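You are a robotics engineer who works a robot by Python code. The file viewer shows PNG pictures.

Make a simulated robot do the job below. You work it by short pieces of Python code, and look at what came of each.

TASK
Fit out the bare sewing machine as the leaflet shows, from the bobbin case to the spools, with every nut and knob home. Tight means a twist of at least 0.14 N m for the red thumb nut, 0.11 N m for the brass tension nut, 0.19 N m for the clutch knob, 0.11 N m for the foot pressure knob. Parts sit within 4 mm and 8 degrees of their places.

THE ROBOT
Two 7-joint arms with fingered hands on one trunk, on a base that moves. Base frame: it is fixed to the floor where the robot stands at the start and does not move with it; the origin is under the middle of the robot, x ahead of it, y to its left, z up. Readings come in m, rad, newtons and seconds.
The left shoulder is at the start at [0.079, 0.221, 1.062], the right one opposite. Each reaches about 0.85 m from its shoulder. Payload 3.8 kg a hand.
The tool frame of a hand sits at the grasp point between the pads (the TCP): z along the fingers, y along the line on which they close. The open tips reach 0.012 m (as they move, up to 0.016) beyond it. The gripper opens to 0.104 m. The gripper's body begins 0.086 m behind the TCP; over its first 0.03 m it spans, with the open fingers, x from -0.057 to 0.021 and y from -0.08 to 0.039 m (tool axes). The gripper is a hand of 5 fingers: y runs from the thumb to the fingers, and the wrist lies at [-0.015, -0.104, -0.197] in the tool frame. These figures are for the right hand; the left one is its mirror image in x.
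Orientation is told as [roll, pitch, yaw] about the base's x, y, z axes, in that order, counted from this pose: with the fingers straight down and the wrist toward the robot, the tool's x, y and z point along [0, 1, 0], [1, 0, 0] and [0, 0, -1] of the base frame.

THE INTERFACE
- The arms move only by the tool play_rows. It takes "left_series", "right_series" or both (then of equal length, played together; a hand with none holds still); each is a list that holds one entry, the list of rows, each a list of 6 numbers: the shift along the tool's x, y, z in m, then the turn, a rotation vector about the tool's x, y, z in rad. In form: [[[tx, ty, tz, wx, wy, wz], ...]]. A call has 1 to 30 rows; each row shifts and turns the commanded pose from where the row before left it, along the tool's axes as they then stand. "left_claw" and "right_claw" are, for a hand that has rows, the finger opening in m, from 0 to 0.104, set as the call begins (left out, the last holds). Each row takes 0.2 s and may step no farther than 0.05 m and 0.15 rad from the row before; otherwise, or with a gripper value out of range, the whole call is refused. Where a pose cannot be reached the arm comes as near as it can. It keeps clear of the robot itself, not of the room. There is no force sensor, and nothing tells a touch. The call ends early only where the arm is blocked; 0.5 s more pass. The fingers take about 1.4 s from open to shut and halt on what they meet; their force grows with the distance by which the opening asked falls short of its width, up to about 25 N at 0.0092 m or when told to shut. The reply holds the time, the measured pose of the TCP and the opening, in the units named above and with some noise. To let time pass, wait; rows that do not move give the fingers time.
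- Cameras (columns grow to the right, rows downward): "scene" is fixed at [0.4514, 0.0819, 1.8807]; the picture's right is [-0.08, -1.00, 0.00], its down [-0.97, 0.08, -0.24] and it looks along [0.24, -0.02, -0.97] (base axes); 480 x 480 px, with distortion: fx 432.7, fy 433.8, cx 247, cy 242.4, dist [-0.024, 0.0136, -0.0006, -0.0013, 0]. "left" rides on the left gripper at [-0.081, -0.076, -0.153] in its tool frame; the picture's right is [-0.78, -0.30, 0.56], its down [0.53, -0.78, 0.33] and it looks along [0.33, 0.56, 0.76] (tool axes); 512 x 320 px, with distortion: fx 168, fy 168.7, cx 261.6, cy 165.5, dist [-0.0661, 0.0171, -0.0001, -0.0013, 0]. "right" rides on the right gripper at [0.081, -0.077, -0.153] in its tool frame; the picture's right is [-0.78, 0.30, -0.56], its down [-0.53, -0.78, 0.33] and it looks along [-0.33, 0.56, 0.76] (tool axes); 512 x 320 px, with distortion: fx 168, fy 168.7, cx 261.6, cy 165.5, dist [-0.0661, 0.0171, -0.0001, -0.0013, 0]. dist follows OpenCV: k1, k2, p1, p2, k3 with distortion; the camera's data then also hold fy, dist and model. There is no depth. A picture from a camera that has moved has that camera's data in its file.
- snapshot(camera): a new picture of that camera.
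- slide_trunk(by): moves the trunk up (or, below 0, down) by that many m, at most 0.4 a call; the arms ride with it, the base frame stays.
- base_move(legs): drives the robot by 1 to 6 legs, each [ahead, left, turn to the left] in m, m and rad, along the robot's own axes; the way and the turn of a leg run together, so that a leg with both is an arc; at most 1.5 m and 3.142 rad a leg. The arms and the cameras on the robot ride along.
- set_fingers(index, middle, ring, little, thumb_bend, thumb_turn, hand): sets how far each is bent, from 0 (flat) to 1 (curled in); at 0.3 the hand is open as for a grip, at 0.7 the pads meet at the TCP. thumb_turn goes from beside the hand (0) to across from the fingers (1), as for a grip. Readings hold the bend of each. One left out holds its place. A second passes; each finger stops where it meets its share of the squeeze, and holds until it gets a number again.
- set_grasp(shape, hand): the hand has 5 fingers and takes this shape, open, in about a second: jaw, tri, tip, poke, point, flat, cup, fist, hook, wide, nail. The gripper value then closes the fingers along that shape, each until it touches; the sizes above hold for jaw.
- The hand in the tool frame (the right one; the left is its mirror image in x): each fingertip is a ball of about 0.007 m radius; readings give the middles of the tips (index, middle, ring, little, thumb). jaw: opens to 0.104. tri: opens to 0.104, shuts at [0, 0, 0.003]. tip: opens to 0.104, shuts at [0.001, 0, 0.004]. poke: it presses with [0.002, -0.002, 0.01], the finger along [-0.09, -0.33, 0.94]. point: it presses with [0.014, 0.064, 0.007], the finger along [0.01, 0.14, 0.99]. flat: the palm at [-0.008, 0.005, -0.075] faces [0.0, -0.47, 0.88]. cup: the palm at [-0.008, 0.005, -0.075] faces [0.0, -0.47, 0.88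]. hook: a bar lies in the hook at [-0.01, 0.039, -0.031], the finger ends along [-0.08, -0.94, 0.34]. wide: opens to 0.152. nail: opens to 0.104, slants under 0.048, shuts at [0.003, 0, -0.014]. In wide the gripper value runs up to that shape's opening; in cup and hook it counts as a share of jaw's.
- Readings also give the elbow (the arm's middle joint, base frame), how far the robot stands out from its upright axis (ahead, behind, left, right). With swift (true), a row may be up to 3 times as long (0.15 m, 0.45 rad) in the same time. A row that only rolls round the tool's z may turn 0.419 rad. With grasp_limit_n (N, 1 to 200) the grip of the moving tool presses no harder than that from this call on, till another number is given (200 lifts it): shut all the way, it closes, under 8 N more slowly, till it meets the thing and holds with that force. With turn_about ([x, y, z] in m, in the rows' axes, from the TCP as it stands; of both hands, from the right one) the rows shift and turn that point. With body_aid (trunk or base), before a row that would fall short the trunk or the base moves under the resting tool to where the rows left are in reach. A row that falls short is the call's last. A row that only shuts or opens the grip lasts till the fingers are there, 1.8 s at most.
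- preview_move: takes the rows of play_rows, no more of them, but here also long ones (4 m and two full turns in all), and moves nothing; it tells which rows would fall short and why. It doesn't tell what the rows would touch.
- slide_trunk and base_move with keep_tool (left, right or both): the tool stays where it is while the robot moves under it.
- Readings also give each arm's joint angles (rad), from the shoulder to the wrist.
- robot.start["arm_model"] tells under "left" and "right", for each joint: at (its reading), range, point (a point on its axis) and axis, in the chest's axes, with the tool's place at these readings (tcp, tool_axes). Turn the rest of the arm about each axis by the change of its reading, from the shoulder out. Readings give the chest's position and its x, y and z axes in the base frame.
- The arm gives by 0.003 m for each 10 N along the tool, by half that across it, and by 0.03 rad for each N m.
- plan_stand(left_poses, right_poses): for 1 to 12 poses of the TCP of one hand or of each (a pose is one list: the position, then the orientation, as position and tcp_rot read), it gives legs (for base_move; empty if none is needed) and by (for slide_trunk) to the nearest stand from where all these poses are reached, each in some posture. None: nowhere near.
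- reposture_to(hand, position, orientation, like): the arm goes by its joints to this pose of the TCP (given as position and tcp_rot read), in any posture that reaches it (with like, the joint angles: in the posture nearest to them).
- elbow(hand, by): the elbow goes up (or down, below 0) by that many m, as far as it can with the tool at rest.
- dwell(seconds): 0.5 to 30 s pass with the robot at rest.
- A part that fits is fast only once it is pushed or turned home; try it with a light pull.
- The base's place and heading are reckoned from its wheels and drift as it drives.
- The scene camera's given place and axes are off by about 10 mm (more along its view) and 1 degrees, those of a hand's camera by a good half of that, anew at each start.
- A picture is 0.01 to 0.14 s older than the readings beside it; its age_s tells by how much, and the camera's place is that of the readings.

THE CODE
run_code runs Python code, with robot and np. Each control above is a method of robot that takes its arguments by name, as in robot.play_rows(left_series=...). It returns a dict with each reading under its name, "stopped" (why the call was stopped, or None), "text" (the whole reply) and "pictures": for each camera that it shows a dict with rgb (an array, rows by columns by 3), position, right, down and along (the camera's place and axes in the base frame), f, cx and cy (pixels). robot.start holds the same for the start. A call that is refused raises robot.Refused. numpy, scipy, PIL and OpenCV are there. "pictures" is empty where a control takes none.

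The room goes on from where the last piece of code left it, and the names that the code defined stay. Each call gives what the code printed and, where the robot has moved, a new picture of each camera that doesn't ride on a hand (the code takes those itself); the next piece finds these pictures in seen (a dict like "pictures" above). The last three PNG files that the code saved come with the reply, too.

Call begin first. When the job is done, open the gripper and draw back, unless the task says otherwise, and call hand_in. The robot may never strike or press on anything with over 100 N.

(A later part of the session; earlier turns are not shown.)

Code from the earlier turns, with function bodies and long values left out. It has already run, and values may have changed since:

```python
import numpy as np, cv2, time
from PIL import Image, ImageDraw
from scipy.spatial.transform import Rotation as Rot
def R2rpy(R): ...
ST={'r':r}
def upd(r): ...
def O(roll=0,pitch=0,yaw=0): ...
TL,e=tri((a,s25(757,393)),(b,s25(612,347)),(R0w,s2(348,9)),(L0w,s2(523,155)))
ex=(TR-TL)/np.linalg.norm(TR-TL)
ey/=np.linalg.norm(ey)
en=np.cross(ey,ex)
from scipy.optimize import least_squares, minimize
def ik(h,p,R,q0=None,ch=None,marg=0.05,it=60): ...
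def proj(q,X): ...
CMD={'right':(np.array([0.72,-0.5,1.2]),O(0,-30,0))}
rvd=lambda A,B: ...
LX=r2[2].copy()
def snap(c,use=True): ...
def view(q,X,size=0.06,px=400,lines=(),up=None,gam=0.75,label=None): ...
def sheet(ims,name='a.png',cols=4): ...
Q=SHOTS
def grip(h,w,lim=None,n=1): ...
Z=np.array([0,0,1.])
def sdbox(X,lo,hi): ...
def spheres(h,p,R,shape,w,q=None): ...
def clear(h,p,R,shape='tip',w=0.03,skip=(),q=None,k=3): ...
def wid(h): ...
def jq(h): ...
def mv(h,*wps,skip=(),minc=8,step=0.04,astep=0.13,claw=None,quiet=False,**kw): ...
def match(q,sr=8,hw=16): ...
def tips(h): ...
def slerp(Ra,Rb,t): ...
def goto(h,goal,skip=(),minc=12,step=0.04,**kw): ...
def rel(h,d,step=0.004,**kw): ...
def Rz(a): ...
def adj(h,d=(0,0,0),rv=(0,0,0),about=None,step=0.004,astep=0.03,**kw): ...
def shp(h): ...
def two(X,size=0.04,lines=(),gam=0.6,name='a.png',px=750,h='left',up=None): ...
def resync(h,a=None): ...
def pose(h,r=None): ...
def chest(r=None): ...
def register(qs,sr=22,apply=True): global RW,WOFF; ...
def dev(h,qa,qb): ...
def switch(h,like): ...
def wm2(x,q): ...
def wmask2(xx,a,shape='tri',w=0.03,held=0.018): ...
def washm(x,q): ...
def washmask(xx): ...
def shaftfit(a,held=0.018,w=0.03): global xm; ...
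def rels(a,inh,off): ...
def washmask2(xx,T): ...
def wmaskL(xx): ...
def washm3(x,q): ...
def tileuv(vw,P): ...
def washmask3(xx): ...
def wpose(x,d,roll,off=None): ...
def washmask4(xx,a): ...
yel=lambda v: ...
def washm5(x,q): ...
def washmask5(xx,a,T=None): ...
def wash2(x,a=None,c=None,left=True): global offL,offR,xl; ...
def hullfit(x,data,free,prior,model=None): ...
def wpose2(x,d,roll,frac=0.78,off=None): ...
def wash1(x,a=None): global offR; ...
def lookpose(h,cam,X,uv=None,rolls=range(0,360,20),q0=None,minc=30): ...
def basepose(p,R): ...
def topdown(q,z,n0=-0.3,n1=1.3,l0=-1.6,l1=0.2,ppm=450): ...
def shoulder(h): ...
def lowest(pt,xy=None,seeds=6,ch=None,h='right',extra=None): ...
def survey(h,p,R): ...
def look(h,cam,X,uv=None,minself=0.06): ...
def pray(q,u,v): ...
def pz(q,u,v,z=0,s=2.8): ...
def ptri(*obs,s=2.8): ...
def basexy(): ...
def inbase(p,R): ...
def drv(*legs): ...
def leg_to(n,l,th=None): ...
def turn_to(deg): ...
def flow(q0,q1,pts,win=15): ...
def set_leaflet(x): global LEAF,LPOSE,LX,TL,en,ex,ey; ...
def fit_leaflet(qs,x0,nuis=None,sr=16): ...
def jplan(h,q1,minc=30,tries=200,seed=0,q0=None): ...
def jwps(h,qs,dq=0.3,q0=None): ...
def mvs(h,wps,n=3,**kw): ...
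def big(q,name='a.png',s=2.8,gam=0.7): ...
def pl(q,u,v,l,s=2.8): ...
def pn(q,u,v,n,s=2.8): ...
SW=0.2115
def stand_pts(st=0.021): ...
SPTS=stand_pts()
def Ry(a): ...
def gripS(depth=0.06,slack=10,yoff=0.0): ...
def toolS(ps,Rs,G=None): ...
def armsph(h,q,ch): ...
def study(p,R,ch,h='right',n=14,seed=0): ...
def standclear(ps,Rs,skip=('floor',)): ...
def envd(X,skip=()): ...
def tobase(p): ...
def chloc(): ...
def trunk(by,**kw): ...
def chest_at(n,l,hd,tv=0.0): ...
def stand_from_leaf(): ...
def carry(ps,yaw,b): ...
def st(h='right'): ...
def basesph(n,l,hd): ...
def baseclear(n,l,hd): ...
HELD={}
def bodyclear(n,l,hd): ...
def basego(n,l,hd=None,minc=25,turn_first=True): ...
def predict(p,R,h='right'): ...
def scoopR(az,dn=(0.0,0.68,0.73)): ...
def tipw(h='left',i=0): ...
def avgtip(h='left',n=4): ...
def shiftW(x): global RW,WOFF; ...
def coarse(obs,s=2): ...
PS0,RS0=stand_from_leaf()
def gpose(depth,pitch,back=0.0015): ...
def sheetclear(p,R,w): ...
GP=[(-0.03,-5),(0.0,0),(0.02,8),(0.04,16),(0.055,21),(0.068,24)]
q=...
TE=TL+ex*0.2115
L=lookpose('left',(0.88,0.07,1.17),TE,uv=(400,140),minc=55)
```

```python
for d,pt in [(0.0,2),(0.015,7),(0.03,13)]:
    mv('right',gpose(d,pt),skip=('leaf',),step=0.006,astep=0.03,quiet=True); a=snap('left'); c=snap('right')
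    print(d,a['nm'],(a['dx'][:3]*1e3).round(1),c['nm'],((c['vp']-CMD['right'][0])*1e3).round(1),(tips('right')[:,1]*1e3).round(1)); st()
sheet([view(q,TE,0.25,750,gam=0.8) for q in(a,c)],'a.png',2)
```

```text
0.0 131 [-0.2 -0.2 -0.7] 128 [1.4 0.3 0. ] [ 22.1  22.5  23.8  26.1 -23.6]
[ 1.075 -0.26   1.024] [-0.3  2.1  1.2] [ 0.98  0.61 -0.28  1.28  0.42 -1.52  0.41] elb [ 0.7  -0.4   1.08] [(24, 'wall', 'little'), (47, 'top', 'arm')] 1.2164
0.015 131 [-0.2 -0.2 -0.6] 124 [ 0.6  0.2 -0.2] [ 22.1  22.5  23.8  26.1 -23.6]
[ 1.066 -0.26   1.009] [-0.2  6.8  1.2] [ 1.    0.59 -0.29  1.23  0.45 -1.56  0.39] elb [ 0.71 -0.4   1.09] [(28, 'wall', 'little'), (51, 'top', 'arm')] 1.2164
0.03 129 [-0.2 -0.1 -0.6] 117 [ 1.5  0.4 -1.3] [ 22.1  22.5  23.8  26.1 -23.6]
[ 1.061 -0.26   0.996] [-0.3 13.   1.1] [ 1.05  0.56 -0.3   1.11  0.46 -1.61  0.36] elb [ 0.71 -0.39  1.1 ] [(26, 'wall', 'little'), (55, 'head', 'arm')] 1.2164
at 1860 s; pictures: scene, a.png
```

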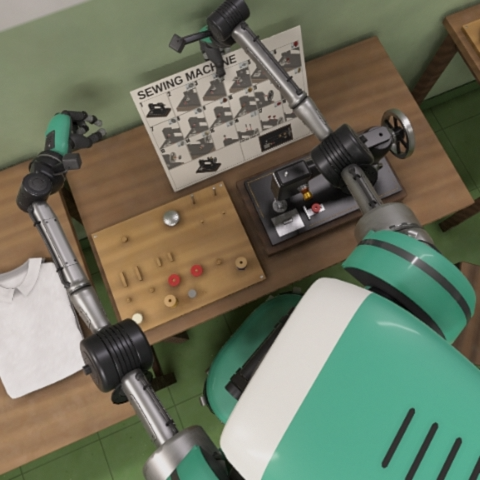

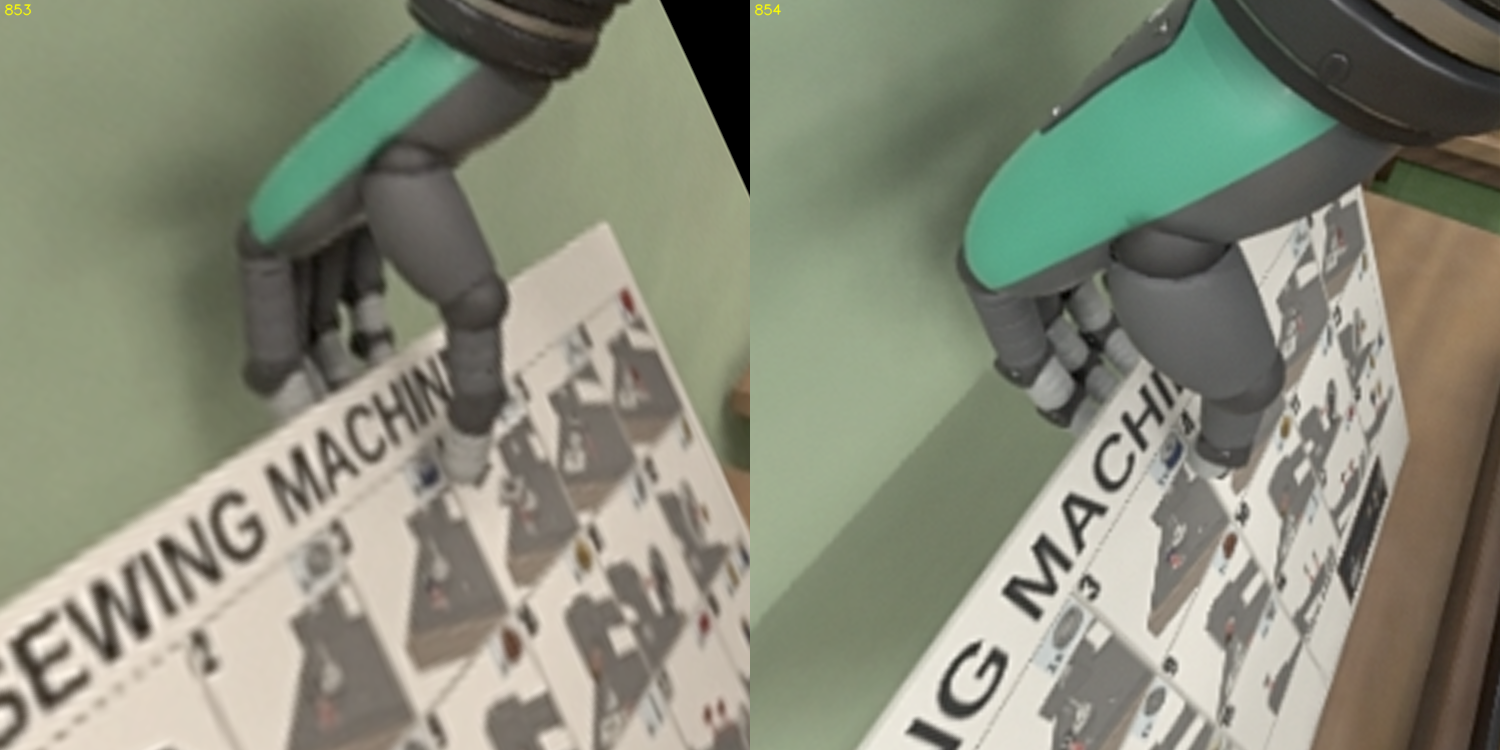

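```python
for d,pt in [(0.045,18),(0.057,22),(0.067,24)]:
    mv('right',gpose(d,pt),skip=('leaf',),step=0.005,astep=0.03,quiet=True); a=snap('left'); c=snap('right')
    print(d,a['nm'],(a['dx'][:3]*1e3).round(1),c['nm'],((c['vp']-CMD['right'][0])*1e3).round(1),(tips('right')[:,1]*1e3).round(1))
st(); sheet([view(q,TE,0.25,750,gam=0.8) for q in(a,c)],'a.png',2)
NOM=(PS0.copy(),RS0.copy())   # stand pose that LEAF and LX describe
def vcam(q,ps,Rs):
    Rd=NOM[1]@Rs.T; v=dict(q); v['position']=NOM[0]+Rd@(q['position']-ps)
    for k in('right','down','along'): v[k]=Rd@q[k]
    return v
def track(q,ps,Rs,srs=(20,8),piv=None):
    piv=ps if piv is None else piv; n=0; med=9
    for sr in srs:
        m=match(vcam(q,ps,Rs),sr=sr); n=len(m)
        if n<10: return ps,Rs,n,9
        ii=np.array(list(m.keys())); uv=np.array(list(m.values()))
        def P(x): Rd=Rot.from_rotvec(x[3:]).as_matrix(); return piv+x[:3]+Rd@(ps-piv),Rd@Rs
        s=least_squares(lambda x:((proj(vcam(q,*P(x)),LX[ii])-uv)/0.15).ravel(),np.zeros(6),loss='soft_l1',x_scale=0.001,max_nfev=30); ps,Rs=P(s.x); med=0.15*np.median(np.abs(s.fun))
    return ps,Rs,n,med
def standpose():
    p,R=pose('right'); return p+R@HELD['p'],R@HELD['R']
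def sdesc(ps,Rs):
    yaw=np.arctan2(Rs[1,0],Rs[0,0]); Rl=Rz(-yaw)@Rs; return 'ps %s yaw %.1f fwd-tilt %.2f roll %.2f corners z %s'%(ps.round(4),np.degrees(yaw),np.degrees(np.arctan2(-Rl[2,0],Rl[0,0])),np.degrees(np.arcsin(Rs[2,1])),np.round([(ps+Rs@v)[2]*1e3 for v in([0,-SW,0],[0,SW,0],[-0.19,-SW,0],[-0.19,SW,0])],1))
def inhand(q=None,scan=(0,-5,5,-10,10,15,-15,20),quiet=False):
    q=q or snap('right',False); p,R=q['vp'],q['vR']; best=None
    for dg in scan:
        Rh=Rot.from_rotvec([np.radians(dg),0,0]).as_matrix(); r=track(q,p+R@Rh@HELD['p'],R@Rh@HELD['R'],piv=p)
        if best is None or r[2]>best[2]: best=r
        if r[2]>60: break
    ps,Rs,n,med=best
    if n>=15: HELD.update(p=R.T@(ps-p),R=R.T@Rs)
    g=HELD['R'].T@(np.array([0,0,0.0035])-HELD['p']); up=HELD['R']@[-0.5,0,0.866]
    if not quiet: print('n',n,'%.2f'%med,'depth %.1f y %.1f off %.1f'%((0.3-g@[-0.5,0,0.866])*1e3,g[1]*1e3,g@[0.866,0,0.5]*1e3),'slack %.1f inplane %.1f'%(np.degrees(np.arctan2(-up[1],-up[2])),np.degrees(np.arcsin(up[0]))),'|',sdesc(ps,Rs))
    return q,ps,Rs
p,R=pose('right'); HELD.update(p=R.T@(PS0-p),R=R.T@RS0); inhand();
```

```text
0.045 128 [-0.2 -0.2 -0.6] 113 [ 0.9  0.  -0.6] [ 22.1  22.5  23.8  26.1 -23.6]
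0.057 128 [-0.2 -0.1 -0.6] 106 [ 0.7 -0.5  0.3] [ 22.1  22.5  23.8  26.1 -23.6]
0.067 128 [-0.2 -0.2 -0.6] 97 [ 0.9  0.3 -0.1] [ 22.1  22.5  23.8  26.1 -23.6]
[ 1.04  -0.26   0.964] [-0.  23.8  1.3] [ 1.11  0.52 -0.32  0.92  0.49 -1.68  0.31] elb [ 0.72 -0.37  1.11] [(31, 'wall', 'little'), (60, 'head', 'arm')] 1.2164
n 101 0.06 depth 66.7 y -0.3 off -2.4 slack -6.1 inplane 0.0 | ps [ 0.9199 -0.2639  0.7601] yaw -178.7 fwd-tilt -0.00 roll 0.03 corners z [760.  760.2 759.9 760.2]
at 1863 s; pictures: scene, a.png
```

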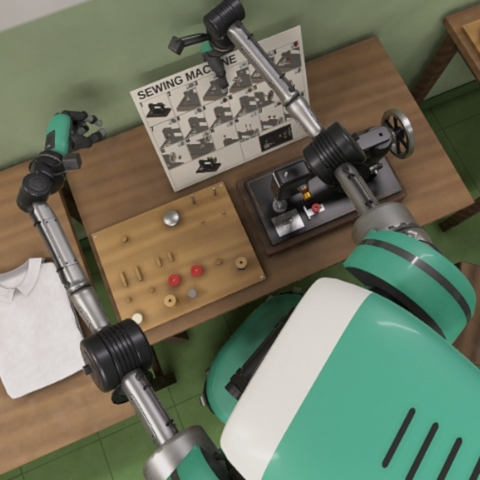

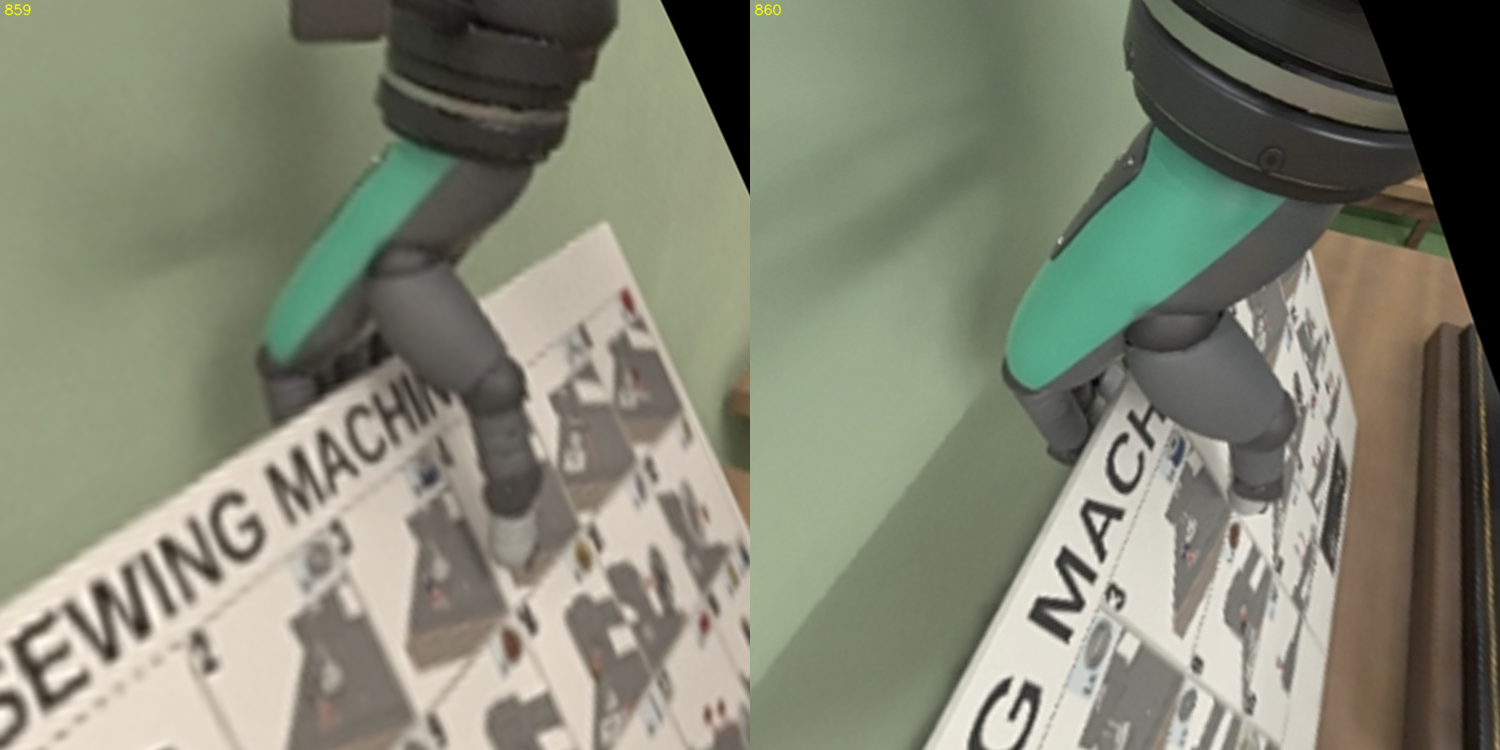

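```python
rel('right',en*0.001)
def fin(): r=ST['r']; print('  w',r['right_grip_width'],'tips y',(tips('right')[:,1]*1e3).round(1),'z',(tips('right')[:,2]*1e3).round(1))
for w in (0.018,0.01,0.005):
    grip('right',w,lim=200); fin(); inhand()
grip('right',0.0,n=2); fin(); c,_,_=inhand(); a=snap('left',False); sheet([view(q,TE,0.25,750,gam=0.8) for q in(a,c)],'a.png',2)
```

```text
w 0.0174 tips y [ 11.2  15.   15.7  16.2 -12.3] z [  3.6   2.8   0.4 -12.5   2.3]
n 105 0.05 depth 67.0 y -0.0 off -0.1 slack -6.1 inplane 0.0 | ps [ 0.922  -0.2637  0.7603] yaw -178.7 fwd-tilt 0.06 roll 0.01 corners z [760.3 760.4 760.5 760.6]
  w 0.0089 tips y [11.3 11.  11.  11.7 -9.7] z [  3.1   2.1   0.2 -12.3   0.8]
n 107 0.05 depth 71.5 y 1.0 off 6.5 slack -6.1 inplane -0.3 | ps [ 0.9287 -0.2619  0.7602] yaw -179.3 fwd-tilt -0.11 roll 0.04 corners z [760.1 760.4 759.7 760. ]
  w 0.0056 tips y [ 10.   10.6  11.   11.7 -10. ] z [  3.5   3.6   0.2 -12.3   3.1]
n 107 0.05 depth 71.5 y 1.1 off 6.4 slack -6.1 inplane -0.2 | ps [ 0.9291 -0.2621  0.7601] yaw -179.3 fwd-tilt -0.03 roll 0.08 corners z [759.7 760.4 759.6 760.3]
  w 0.0001 tips y [ 6.8  6.   4.4  5.2 -5.9] z [  4.    2.9  -0.5 -12.1   3.8]
n 110 0.06 depth 71.3 y 2.9 off 5.3 slack -5.9 inplane -2.9 | ps [ 0.9283 -0.2499  0.7602] yaw 175.3 fwd-tilt -0.07 roll 0.05 corners z [760.  760.4 759.8 760.2]
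at 1869 s; pictures: scene, a.png
```

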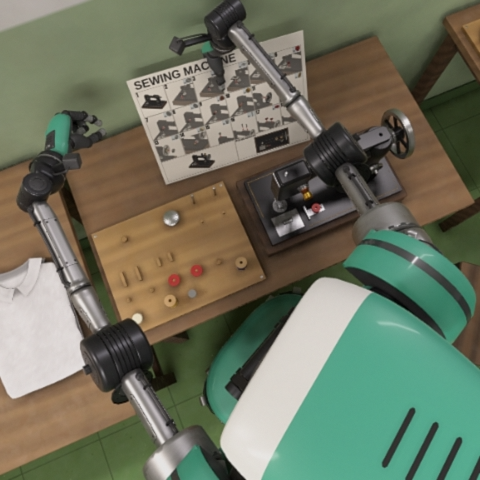

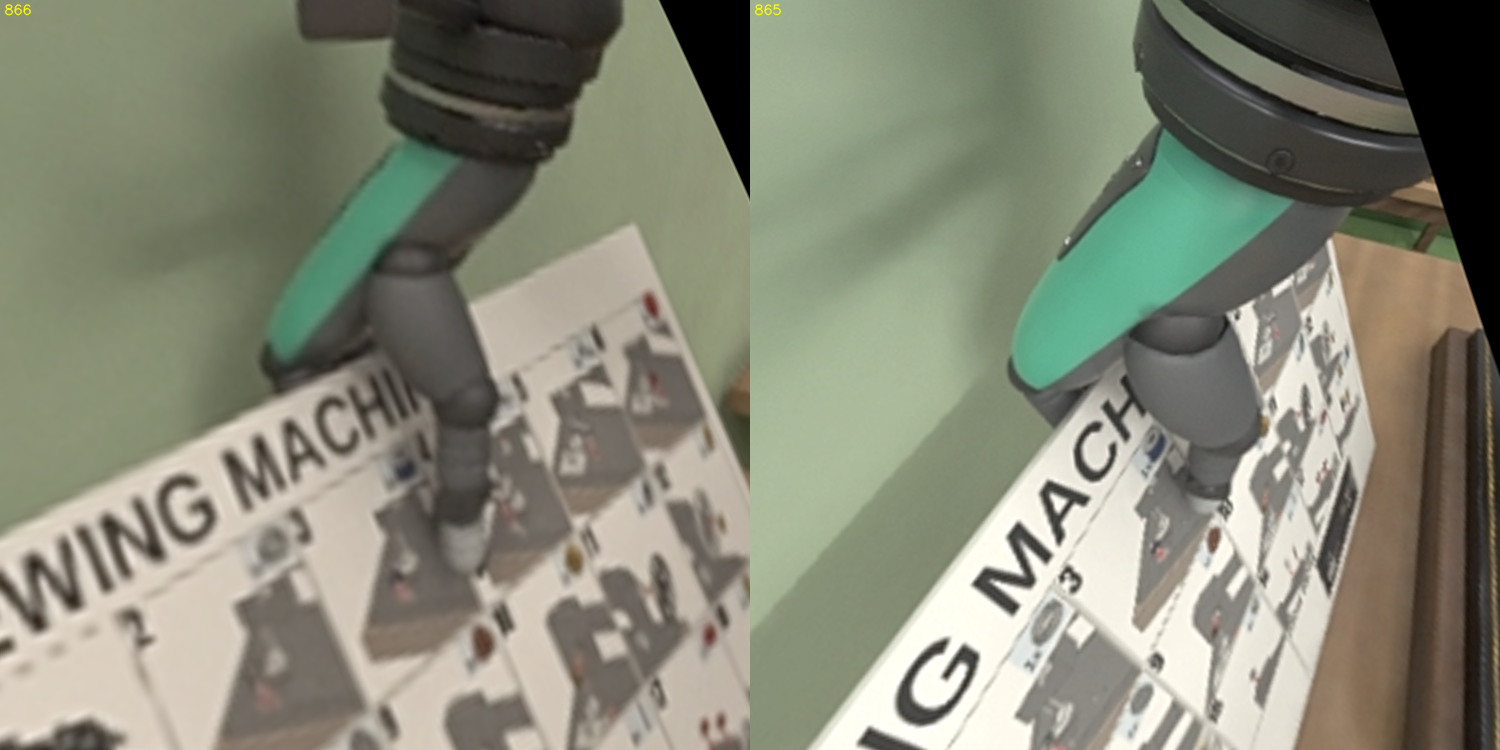

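```python
p,R=pose('right'); T=p+tips('right')@R.T
sheet([view(q,p,0.09,750,[T[4],T[0],T[1],T[2],T[3]],gam=0.8) for q in(a,c)],'a.png',2)
ps,Rs=standpose(); r=track(a,ps,Rs); print('left cam:',r[2:],sdesc(*r[:2]))
```

```text
left cam: (128, np.float64(0.030402688890475815)) ps [ 0.9296 -0.2499  0.7604] yaw 175.4 fwd-tilt 0.05 roll -0.04 corners z [760.5 760.2 760.7 760.4]
at 1869 s; pictures: a.png
```

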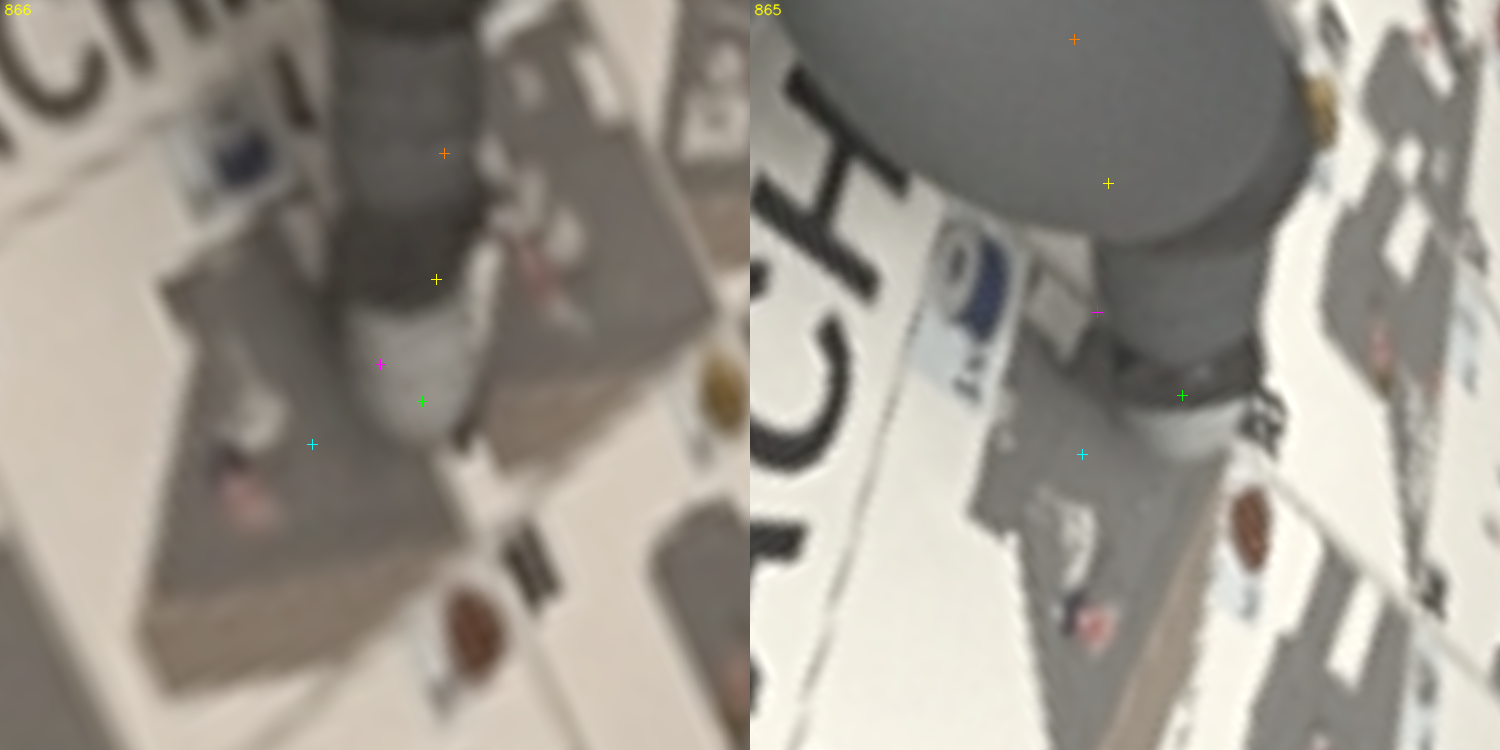

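```python
adj('right',d=(-0.004,0,0),rv=(0,0,np.radians(5)),astep=0.02); inhand();
ps,Rs=standpose(); p0,R0_=CMD['right']; ax=Rs[:,1]
for dg in (3,6,9,12):
    p1=ps+Rot.from_rotvec(ax*np.radians(dg)).as_matrix()@(p0-ps)+Z*0.0005
    rel('right',p1-CMD['right'][0],step=0.004); c,_,_=inhand(); fin()
a=snap('left',False); sheet([big(a,None,2),big(c,None,2)],'a.png',1)
```

```text
n 114 0.05 depth 71.4 y 1.6 off 5.9 slack -5.4 inplane -5.1 | ps [ 0.9254 -0.2507  0.7603] yaw 175.7 fwd-tilt 0.07 roll -0.04 corners z [760.4 760.1 760.7 760.3]
n 114 0.05 depth 71.4 y 1.4 off 6.0 slack -2.7 inplane -4.6 | ps [ 0.9248 -0.2518  0.7608] yaw 175.5 fwd-tilt 2.86 roll 0.28 corners z [759.8 761.9 769.3 771.4]
  w 0.0001 tips y [ 6.5  6.   3.1  2.4 -4.6] z [  4.    2.9  -1.7 -11.6   1.9]
n 110 0.05 depth 71.2 y 1.4 off 5.7 slack -1.0 inplane -3.2 | ps [ 0.9198 -0.256   0.7637] yaw 176.7 fwd-tilt 4.79 roll 1.02 corners z [759.9 767.5 775.8 783.4]
  w 0.0001 tips y [ 6.5  6.   2.8  2.4 -4.6] z [  4.    2.9   0.1 -11.6   1.9]
n 111 0.05 depth 71.2 y 1.4 off 5.7 slack -0.8 inplane -3.0 | ps [ 0.9096 -0.2565  0.767 ] yaw 176.6 fwd-tilt 5.06 roll 1.18 corners z [762.6 771.3 779.4 788.1]
  w 0.0001 tips y [ 6.5  5.1  2.8  2.4 -4.6] z [  4.    3.5   0.1 -11.6   1.9]
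n 110 0.05 depth 71.3 y 1.3 off 5.6 slack -0.5 inplane -3.0 | ps [ 0.8987 -0.2553  0.7706] yaw 177.0 fwd-tilt 5.28 roll 0.98 corners z [767.  774.2 784.5 791.7]
  w 0.0001 tips y [ 6.5  5.1  2.8  2.4 -4.6] z [  4.    3.5   0.1 -11.6   1.9]
at 1875 s; pictures: scene, a.png
```

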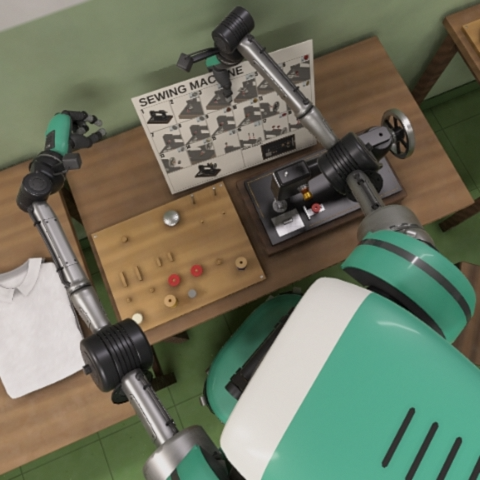

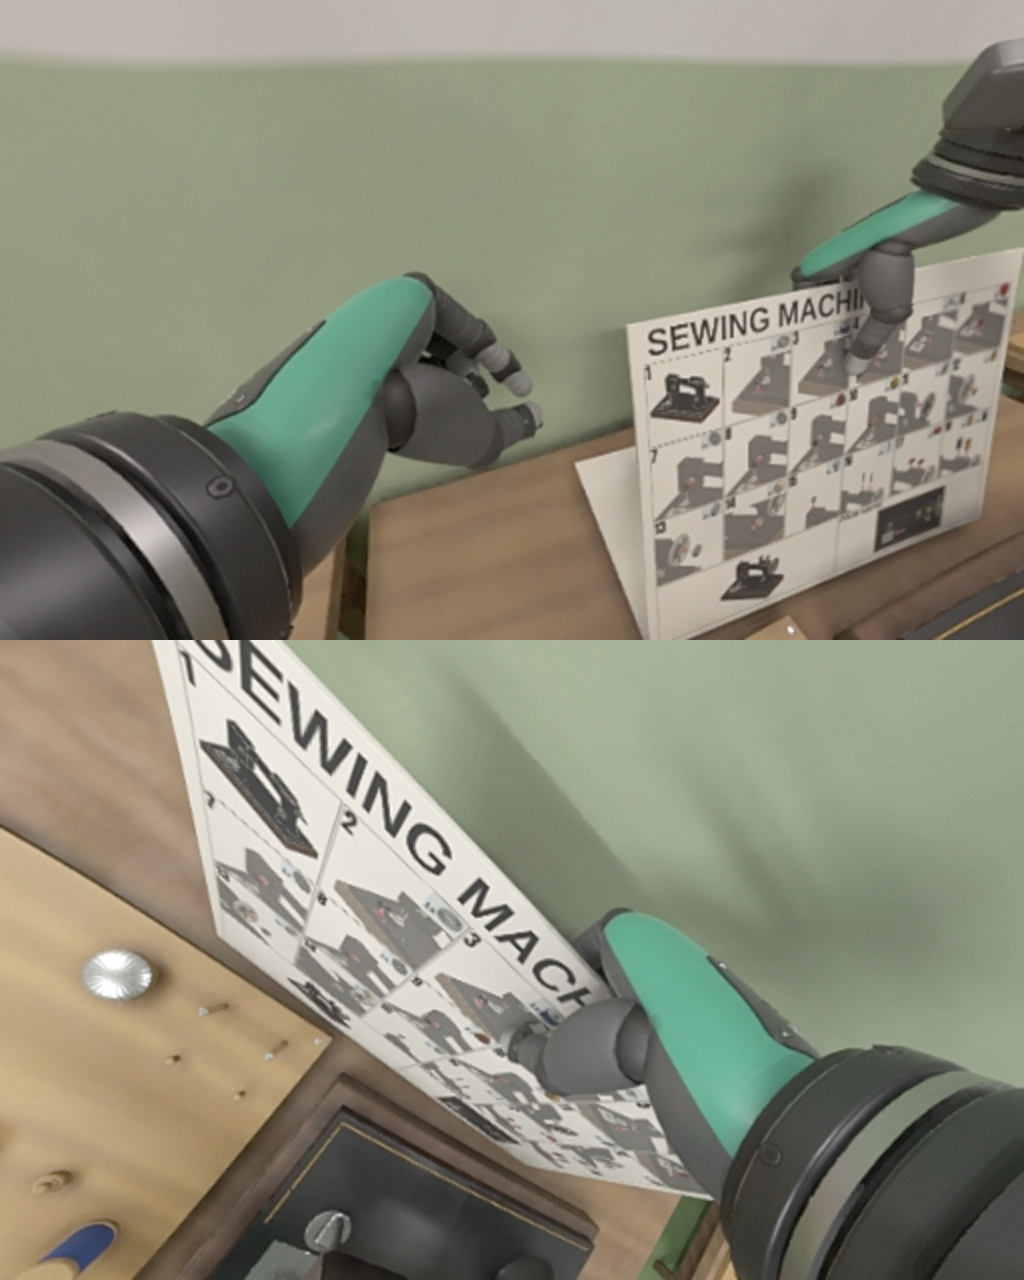

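```python
LEAF_ON=False
rel('right',(0.014,0,0.01),step=0.006); rel('right',(0,0,0.06),step=0.008); inhand(); fin()
upd(robot.dwell(seconds=3)); inhand(); st()
rel('left',(-0.1,0.08,0.05),step=0.03); st('left')
```

```text
n 102 0.06 depth 71.1 y 1.1 off 5.2 slack 1.3 inplane -2.4 | ps [ 0.9186 -0.2567  0.8383] yaw 178.4 fwd-tilt 7.12 roll 0.76 corners z [835.5 841.1 859.  864.7]
  w 0.0001 tips y [ 6.4  5.   3.5  2.4 -6.3] z [  4.    3.3  -1.5 -11.6   4.3]
n 105 0.06 depth 71.1 y 1.1 off 5.2 slack 1.1 inplane -2.3 | ps [ 0.9177 -0.2562  0.8393] yaw 178.5 fwd-tilt 6.95 roll 0.86 corners z [836.1 842.5 859.1 865.5]
[ 1.004 -0.255  1.055] [-0.1 24.1  6.2] [ 1.15  0.56 -0.29  1.16  0.55 -1.93  0.3 ] elb [ 0.72 -0.38  1.12] [(62, 'wall', 'little'), (74, 'head', 'arm')] 1.2172
[0.905 0.114 1.085] [-39.4 -18.6  -0.6] [ 1.08  0.38 -0.65  1.26  1.44 -0.95  0.06] elb [0.45 0.24 1.08] [(190, 'side', 'arm'), (199, 'wall', 'little')] 1.2176
at 1882 s; pictures: scene
```

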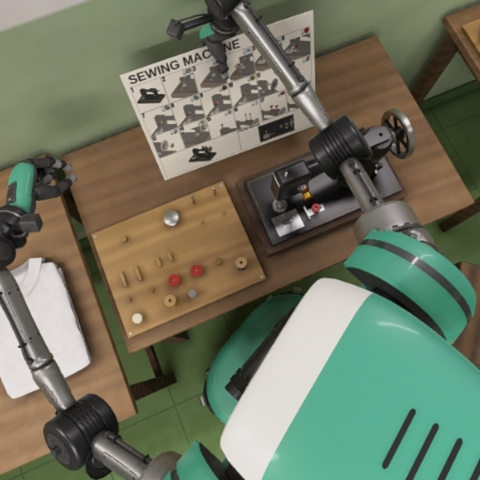

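```python
trunk(0.16); inhand(); st()
adj('right',d=(-0.01,0,0.055),rv=(0,np.radians(-7),0),step=0.008,astep=0.02); inhand(); st(); st('left')
print(standclear(*standpose()), bodyclear(-0.1,-0.15,25))
```

```text
trunk (np.float64(-0.0299), np.float64(1.3789), np.float64(0.07)) [-0.449, 0.008] stands [0.697, 0.379, 0.348, 0.452]
n 106 0.05 depth 71.1 y 1.0 off 5.1 slack 0.9 inplane -2.4 | ps [ 0.9185 -0.2563  0.9969] yaw 178.4 fwd-tilt 6.96 roll 0.87 corners z [ 993.7 1000.1 1016.7 1023.1]
[ 1.005 -0.256  1.213] [-0.2 23.9  6.1] [ 1.12  0.46 -0.22  1.02  0.4  -1.88  0.22] elb [ 0.71 -0.36  1.29] [(63, 'wall', 'little'), (243, 'head', 'arm')] 1.3789
n 110 0.07 depth 71.1 y 1.1 off 5.2 slack -0.3 inplane -2.6 | ps [ 0.929  -0.2559  1.0457] yaw 178.2 fwd-tilt 12.41 roll 0.51 corners z [1043.8 1047.5 1084.6 1088.4]
[ 0.995 -0.258  1.27 ] [-0.8 17.2  5.9] [ 1.12  0.49 -0.2   1.22  0.4  -1.96  0.25] elb [ 0.71 -0.37  1.29] [(81, 'wall', 'little'), (245, 'head', 'arm')] 1.3787
[0.907 0.113 1.243] [-39.5 -18.6  -0.8] [ 0.98  0.19 -0.41  1.1   1.26 -1.08 -0.06] elb [0.46 0.19 1.24] [(199, 'wall', 'little'), (348, 'side', 'arm')] 1.3787
[(23.6, 'wall'), (154.3, 'top'), (155.0, 'head')] (115, 'top:stand')
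at 1887 s; pictures: scene
```

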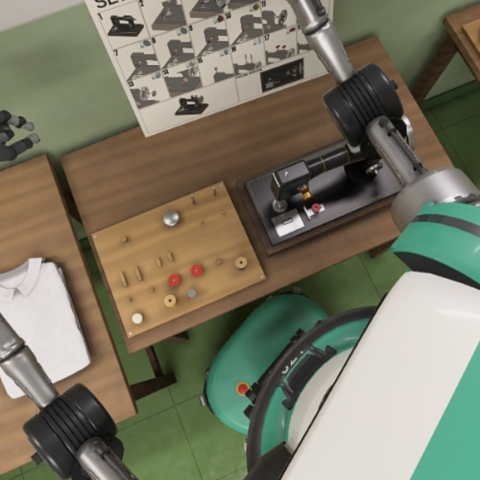

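```python
basego(-0.27,-0.13,minc=20); inhand(); fin(); st(); st('left'); print(standclear(*standpose()))
```

```text
base clr (24, 'wall:stand')
None [-0.273 -0.124  0.431]
n 109 0.06 depth 71.0 y 1.1 off 5.1 slack -0.2 inplane -2.5 | ps [ 0.3334 -0.2259  1.0447] yaw 178.0 fwd-tilt 12.62 roll 0.85 corners z [1041.6 1047.8 1083.1 1089.3]
  w 0.0001 tips y [ 6.4  5.   2.5  2.4 -6.3] z [  4.    3.3  -1.6 -11.6   4.3]
[ 0.398 -0.226  1.268] [-1.  17.   5.7] [ 1.12  0.49 -0.2   1.21  0.39 -1.96  0.25] elb [ 0.11 -0.34  1.29] [(419, 'head', 'ring'), (429, 'hstud', 'ring')] 1.3797
[0.309 0.146 1.243] [-39.5 -18.6  -0.9] [ 0.98  0.19 -0.41  1.1   1.26 -1.08 -0.06] elb [-0.14  0.23  1.24] [(404, 'side', 'little'), (515, 'sideleg', 'little')] 1.3797
[(243.9, 'tnut'), (244.7, 'head'), (249.6, 'tstud')]
at 1891 s; pictures: scene
```

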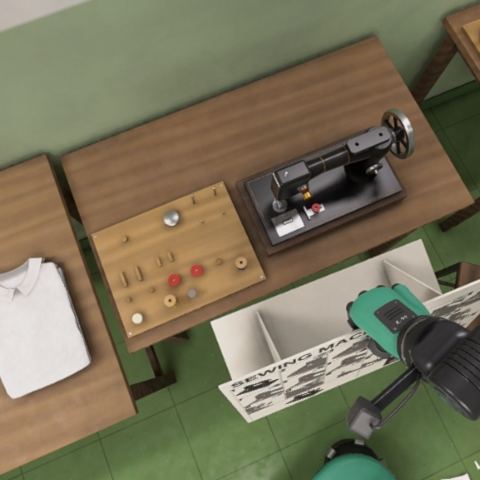

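```python
ps,Rs=standpose(); X=ps+Rs@[-0.07,-SW,0.1]
L=lookpose('left',ps+Rs@[-0.06,-SW-0.25,0.1],X,uv=(380,130),minc=40); print([(p.round(3),np.degrees(R2rpy(R)).round(0),q.round(2)) for p,R,q in L[:4]])
def standdist(h,p,R,q=None):
    ps,Rs=standpose(); Xs=ps+SPTS@Rs.T; X,a_,N=spheres(h,p,R,shp(h),wid(h),q); return round(float((np.linalg.norm(X[:,None]-Xs[None],axis=2)-a_[:,None]).min())*1e3)
print([standdist('left',*g) for g in L[:4]])
```

```text
[]
[]
at 1891 s; pictures: none, as the robot has not moved
```

```python
def SR(yaw,tilt=0,roll=0): return Rz(np.radians(yaw))@Ry(np.radians(tilt))@Rot.from_rotvec([np.radians(roll),0,0]).as_matrix()
def toolfor(ps,Rs): R=Rs@HELD['R'].T; return np.array(ps,float)-R@HELD['p'],R
def bodyd(X):
    x,y,t=basexy(); P,r=basesph(x,y,np.degrees(t)); d=min((np.maximum(np.linalg.norm(X[:,None,:2]-P[None,:,:2],axis=2)-r,X[:,2:3]-0.27)).min(),9)
    Xb=(X-[x,y,0])@Rz(t); d=min(d,sdbox(Xb,[-0.38,-0.13,0.2],[0.21,0.13,chest()[0][2]-0.1]).min()); c,Rc=chest(); d=min(d,sdbox((X-c)@Rc,[-0.2,-0.3,-0.16],[0.2,0.3,0.3]).min()); return d
def scheck(wps,skip=('floor',)):
    p,R=CMD['right']; worst=(1e9,''); Y,b,_=spheres('left',*pose('left'),shp('left'),wid('left'),jq('left'))
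    for p1,R1 in wps:
        n=max(1,int(np.ceil(max(np.linalg.norm(p1-p)/0.02,np.linalg.norm(rvd(R1,R))/0.06))))
        for i in range(1,n+1):
            pp=p+(p1-p)*i/n; RR=slerp(R,R1,i/n); X=pp+RR@HELD['p']+SPTS@(RR@HELD['R']).T; D={k:d.min() for k,d in envd(X,skip).items()}
            D['body']=bodyd(X); D['lefthand']=(np.linalg.norm(X[::3,None]-Y[None],axis=2)-b).min(); k=min(D,key=D.get); worst=min(worst,(round(float(D[k])*1e3,1),k))
        p,R=p1,R1
    return worst
def smv(*wps,minc=15,armc=12,step=0.03,astep=0.08,skip=('floor',)):
    c=scheck(wps,skip); assert c[0]>=minc,c
    for g in wps:
        pr=predict(*g); assert pr[3][0][0]>=armc and pr[0]<2e-3,pr
        mv('right',g,quiet=True,step=step,astep=astep,minc=min(8,armc))
    print('stand clr',c,end=' '); st()
R=CMD['right'][1]
smv((np.array([0.30,-0.22,1.2]),R),(np.array([0.22,-0.22,1.0]),Rz(np.radians(15))@R)); inhand();
ps,Rs=standpose(); X=ps+Rs@[-0.07,-SW,0.1]
for off in (0.25,0.2):
  L=lookpose('left',ps+Rs@[-0.04,-SW-off,0.16],X,uv=(380,130),minc=40); print([(p.round(3),np.degrees(R2rpy(R)).round(0),q.round(2),standdist('left',p,R,q)) for p,R,q in L[:4]])
```

```text
OFF [-0.0038 -0.0006  0.002 ] [ 0.0038  0.0036 -0.0003]
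time_s: 1894.2
left_position: [0.2562, 0.2196, 1.244]
left_tcp_rot: [-0.69, -0.324, 0.284]
left_grip_width: 0.0046
left_shape: tip
left_bend: [0.68, 0.93, 0.95, 0.96, 0.69, 1.0]
left_fingertips: [[-0.0012, 0.0092, 0.004], [0.0084, -0.0038, -0.047], [0.0259, -0.0073, -0.0551], [0.0358, -0.0081, -0.06
stand clr (143.1, 'lefthand') [ 0.216 -0.221  1.002] [-0.7 17.1 20.7] [ 0.15  0.91 -0.34  1.97  0.71 -1.42  0.59] elb [-0.03 -0.5   1.2 ] [(390, 'table', 'ring'), (408, 'board', 'ring')] 1.3786
n 112 0.05 depth 71.1 y 1.0 off 5.3 slack -2.5 inplane -2.7 | ps [ 0.1445 -0.2389  0.7807] yaw -167.8 fwd-tilt 10.35 roll 1.01 corners z [777.  784.4 811.1 818.6]
[(array([0.036, 0.079, 0.811]), array([-82.,  44.,  -3.]), array([ 0.58,  0.1 , -0.38,  0.19,  1.55, -1.26, -0.16]), 117), (array([0.01 , 0.062, 0.841]), array([-97.,  62., -11.]), array([ 0.3 ,  0.24, -0.41,  0.78,  1.51, -1.36,  0.47]), 124), (array([-0.005,  0.049,  0.879]), array([-139.,   75.,  -47.]), array([ 0.19,  0.29, -0.39,  1.02,  1.5 , -1.48,  0.93]), 138), (array([-0.005,  0.04 ,  0.921]), array([ 150.,   71., -111.]), array([ 0.14,  0.3 , -0.35,  1.17,  1.54, -1.6 ,  1.36]), 149)]
[(array([0.044, 0.031, 0.81 ]), array([-80.,  49.,   2.]), array([ 0.34,  0.14, -0.43,  0.68,  1.47, -1.15,  0.2 ]), 75), (array([0.021, 0.013, 0.842]), array([-96.,  66.,  -7.]), array([ 0.21,  0.21, -0.44,  0.96,  1.42, -1.26,  0.69]), 87), (array([ 0.01 , -0.002,  0.881]), array([-151.,   79.,  -55.]), array([ 0.13,  0.24, -0.42,  1.15,  1.42, -1.39,  1.12]), 104), (array([ 0.013, -0.012,  0.923]), array([ 137.,   70., -121.]), array([ 0.09,  0.23, -0.38,  1.27,  1.45, -1.51,  1.54]), 120)]
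at 1894 s; pictures: scene
```

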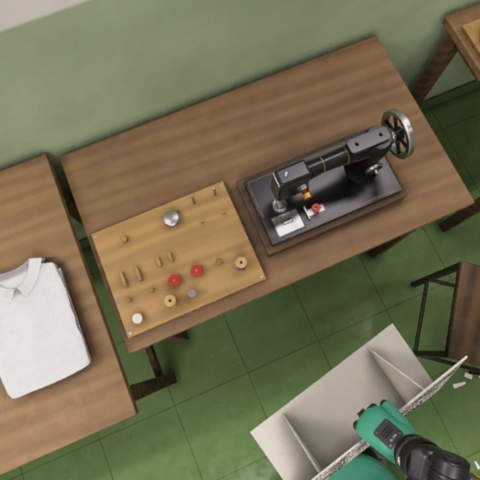

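```python
g=L[1]; qs=jplan('left',g[2],minc=40); wps=jwps('left',qs,dq=0.15); print([standdist('left',*w) for w in wps])
assert min(standdist('left',*w) for w in wps)>50
mvs('left',wps,minc=30,quiet=True); st('left')
c,ps,Rs=inhand(); a=snap('left',False)
def outline(ps,Rs,y=-SW): return ps+np.array([[-0.15,y,0.26],[0,y,0],[-0.19,y,0]])@Rs.T
Image.fromarray(view(a,ps+Rs@[-0.08,-SW,0.11],0.4,1100,[outline(ps,Rs),outline(ps,Rs,SW)],gam=0.8)).save('a.png')
```

```text
[172, 114, 90, 75, 67, 87]
[0.02  0.01  0.843] [-96.1  66.2  -7.3] [ 0.21  0.25 -0.52  0.98  1.49 -1.22  0.7 ] elb [-0.3   0.17  1.1 ] [(332, 'side', 'cam'), (430, 'sideleg', 'cam')] 1.3795
n 112 0.05 depth 71.1 y 1.0 off 5.2 slack -1.7 inplane -2.7 | ps [ 0.1477 -0.2372  0.7798] yaw -167.6 fwd-tilt 11.17 roll 0.74 corners z [777.1 782.6 813.9 819.4]
at 1899 s; pictures: scene, a.png
```

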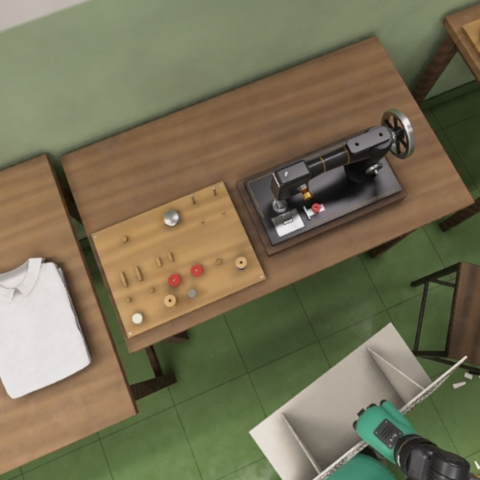

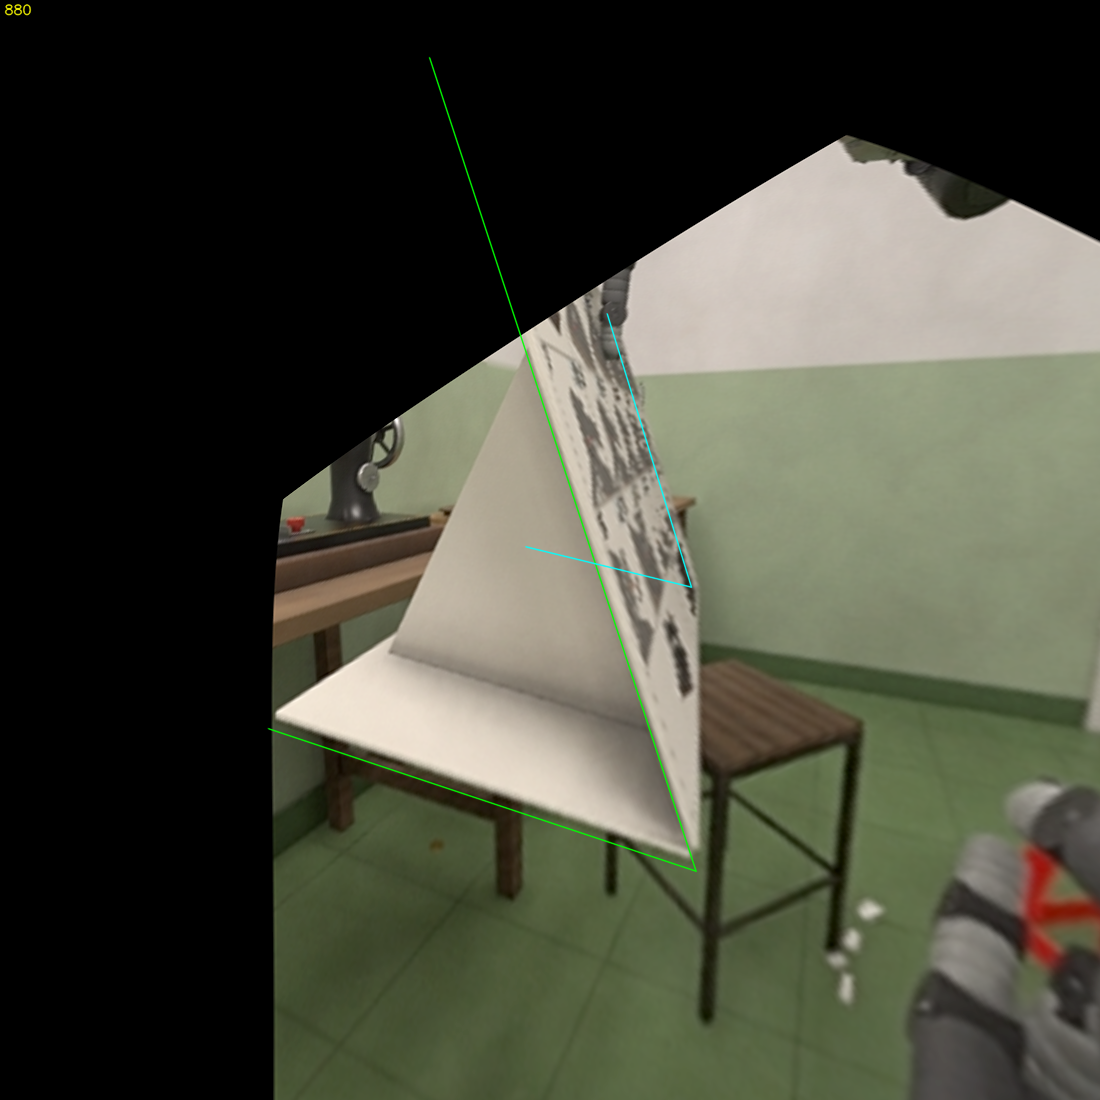

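```python
qs=jplan('left',np.array([-0.35,0.42,0.1,1.0,0.75,-0.45,0.1]),minc=40); wps=jwps('left',qs,dq=0.15); print([standdist('left',*w) for w in wps]); assert min(standdist('left',*w) for w in wps)>50
mvs('left',wps,minc=30,quiet=True); st('left')
basego(-0.27,0.03,0)
ps,Rs=standpose(); print(sdesc(ps,Rs))
smv(toolfor((0.16,-0.27,0.72),SR(135,8)),toolfor((0.22,-0.28,0.66),SR(90,5))); inhand();
```

```text
[128, 195, 276, 358, 405, 455]
OFF [-0.0039 -0.0012  0.0006] [ 0.0003 -0.0014  0.0013]
time_s: 1900.8
left_position: [-0.1354, 0.1185, 0.7002]
left_tcp_rot: [-0.699, 0.817, 1.152]
left_grip_width: 0.0046
left_shape: tip
left_bend: [0.68, 0.93, 0.95, 0.96, 0.69, 1.0]
left_fingertips: [[-0.0012, 0.0092, 0.004], [0.0084, -0.0038, -0.047], [0.0259, -0.0073, -0.0551], [0.0358, -0.0081, -0.
[-0.293  0.344  0.65 ] [-6.6 19.2 57.9] [-0.33  0.66 -0.33  1.02  0.75 -0.3   0.56] elb [-0.47  0.22  1.15] [(622, 'side', 'cam'), (636, 'floor', 'mid')] 1.3796
base clr (199, 'table:stand')
None [-0.273 -0.124 -0.003]
None [-0.271  0.03  -0.   ]
ps [ 0.0645 -0.2521  0.7798] yaw 167.7 fwd-tilt 11.11 roll 1.03 corners z [776.  783.6 812.6 820.2]
stand clr (110.5, 'table') [ 0.218 -0.373  0.874] [  1.   22.7 -81. ] [ 0.44  0.51 -0.26  1.08  0.33 -1.4   1.42] elb [-0.12 -0.33  1.16] [(346, 'table', 'index'), (374, 'apron', 'index')] 1.3791
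n 95 0.06 depth 70.6 y 1.2 off 5.0 slack 1.4 inplane -2.9 | ps [ 0.2219 -0.2913  0.6554] yaw 93.8 fwd-tilt 8.49 roll -2.23 corners z [663.6 647.2 691.7 675.3]
at 1911 s; pictures: scene
```

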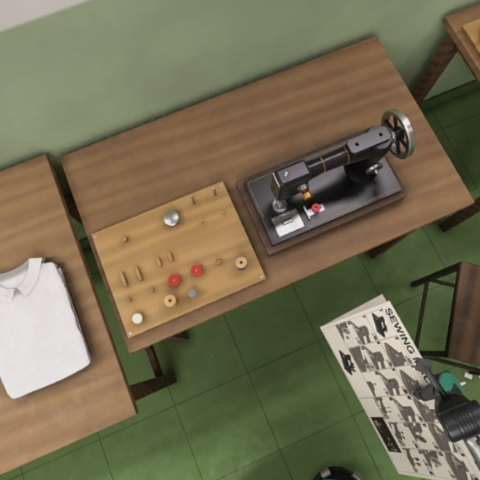

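```python
trunk(-0.22); inhand(); trunk(-0.228); inhand(); fin(); st(); st('left')
smv(toolfor((0.22,-0.29,0.10),SR(90,4))); inhand()
smv(toolfor((0.22,-0.29,0.03),SR(90,4))); inhand(); fin()
for k in range(3): upd(robot.dwell(seconds=1)); inhand()
```

```text
trunk (np.float64(0.01), np.float64(1.1584), np.float64(7.76)) [-0.229, 0.227] stands [0.525, 0.36, 0.519, 0.477]
n 92 0.06 depth 70.7 y 1.5 off 4.6 slack 2.8 inplane -3.0 | ps [ 0.2256 -0.2961  0.4358] yaw 94.7 fwd-tilt 9.88 roll -3.00 corners z [446.8 424.7 479.5 457.3]
trunk (np.float64(0.119), np.float64(0.8917), np.float64(30.71)) [-0.001, 0.455] stands [0.525, 0.36, 0.52, 0.477]
n 93 0.06 depth 70.8 y 1.3 off 4.6 slack 3.4 inplane -2.6 | ps [ 0.2232 -0.2976  0.2063] yaw 94.5 fwd-tilt 10.34 roll -2.22 corners z [214.5 198.1 248.6 232.2]
  w 0.0001 tips y [ 6.   5.2  4.7  4.6 -6.1] z [  4.3   3.2  -0.1 -12.5   2.9]
[ 0.221 -0.372  0.427] [  0.8  22.9 -81.1] [ 0.46  0.22  0.33  1.85  0.02 -1.73  1.12] elb [-0.11 -0.27  0.59] [(183, 'stool', 'little'), (258, 'apron', 'cam')] 0.8917
[-0.091  0.462  0.204] [-6.7 19.2 33. ] [-0.41  0.62  0.05  1.45  0.7  -0.24  0.52] elb [-0.29  0.42  0.71] [(189, 'floor', 'mid'), (445, 'side', 'arm')] 0.8917
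stand clr (92.3, 'body') [ 0.216 -0.389  0.311] [ -1.1  29.3 -86.8] [ 0.54  0.21  0.38  1.42  0.07 -1.45  1.12] elb [-0.09 -0.26  0.59] [(159, 'stool', 'little'), (271, 'apron', 'cam')] 0.8916
n 89 0.07 depth 70.7 y 1.4 off 4.8 slack 4.7 inplane -3.1 | ps [ 0.2214 -0.2956  0.0981] yaw 89.9 fwd-tilt 5.31 roll -0.88 corners z [101.4  94.9 119.  112.5]
stand clr (92.3, 'body') [ 0.218 -0.388  0.241] [ -1.6  30.5 -86.9] [ 0.63  0.22  0.36  1.09  0.06 -1.23  1.1 ] elb [-0.06 -0.27  0.59] [(158, 'stool', 'little'), (227, 'floor', 'index')] 0.8916
n 86 0.06 depth 70.7 y 1.5 off 4.7 slack 5.2 inplane -3.3 | ps [ 0.2209 -0.2923  0.0287] yaw 89.7 fwd-tilt 4.60 roll -0.33 corners z [29.9 27.5 45.2 42.7]
  w 0.0001 tips y [ 6.   5.4  5.5  4.6 -6.1] z [  4.3   3.7  -1.2 -12.5   2.9]
n 84 0.06 depth 70.6 y 1.5 off 4.8 slack 5.7 inplane -3.3 | ps [ 0.2208 -0.2956  0.0272] yaw 89.7 fwd-tilt 5.26 roll -0.36 corners z [28.5 25.8 45.9 43.2]
n 85 0.06 depth 70.7 y 1.5 off 4.7 slack 5.5 inplane -3.2 | ps [ 0.2205 -0.2949  0.0275] yaw 89.7 fwd-tilt 5.06 roll -0.26 corners z [28.5 26.6 45.2 43.3]
n 86 0.06 depth 70.7 y 1.5 off 4.7 slack 5.4 inplane -3.2 | ps [ 0.2204 -0.2946  0.0276] yaw 89.7 fwd-tilt 4.99 roll -0.23 corners z [28.5 26.8 45.  43.3]
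at 1923 s; pictures: scene
```

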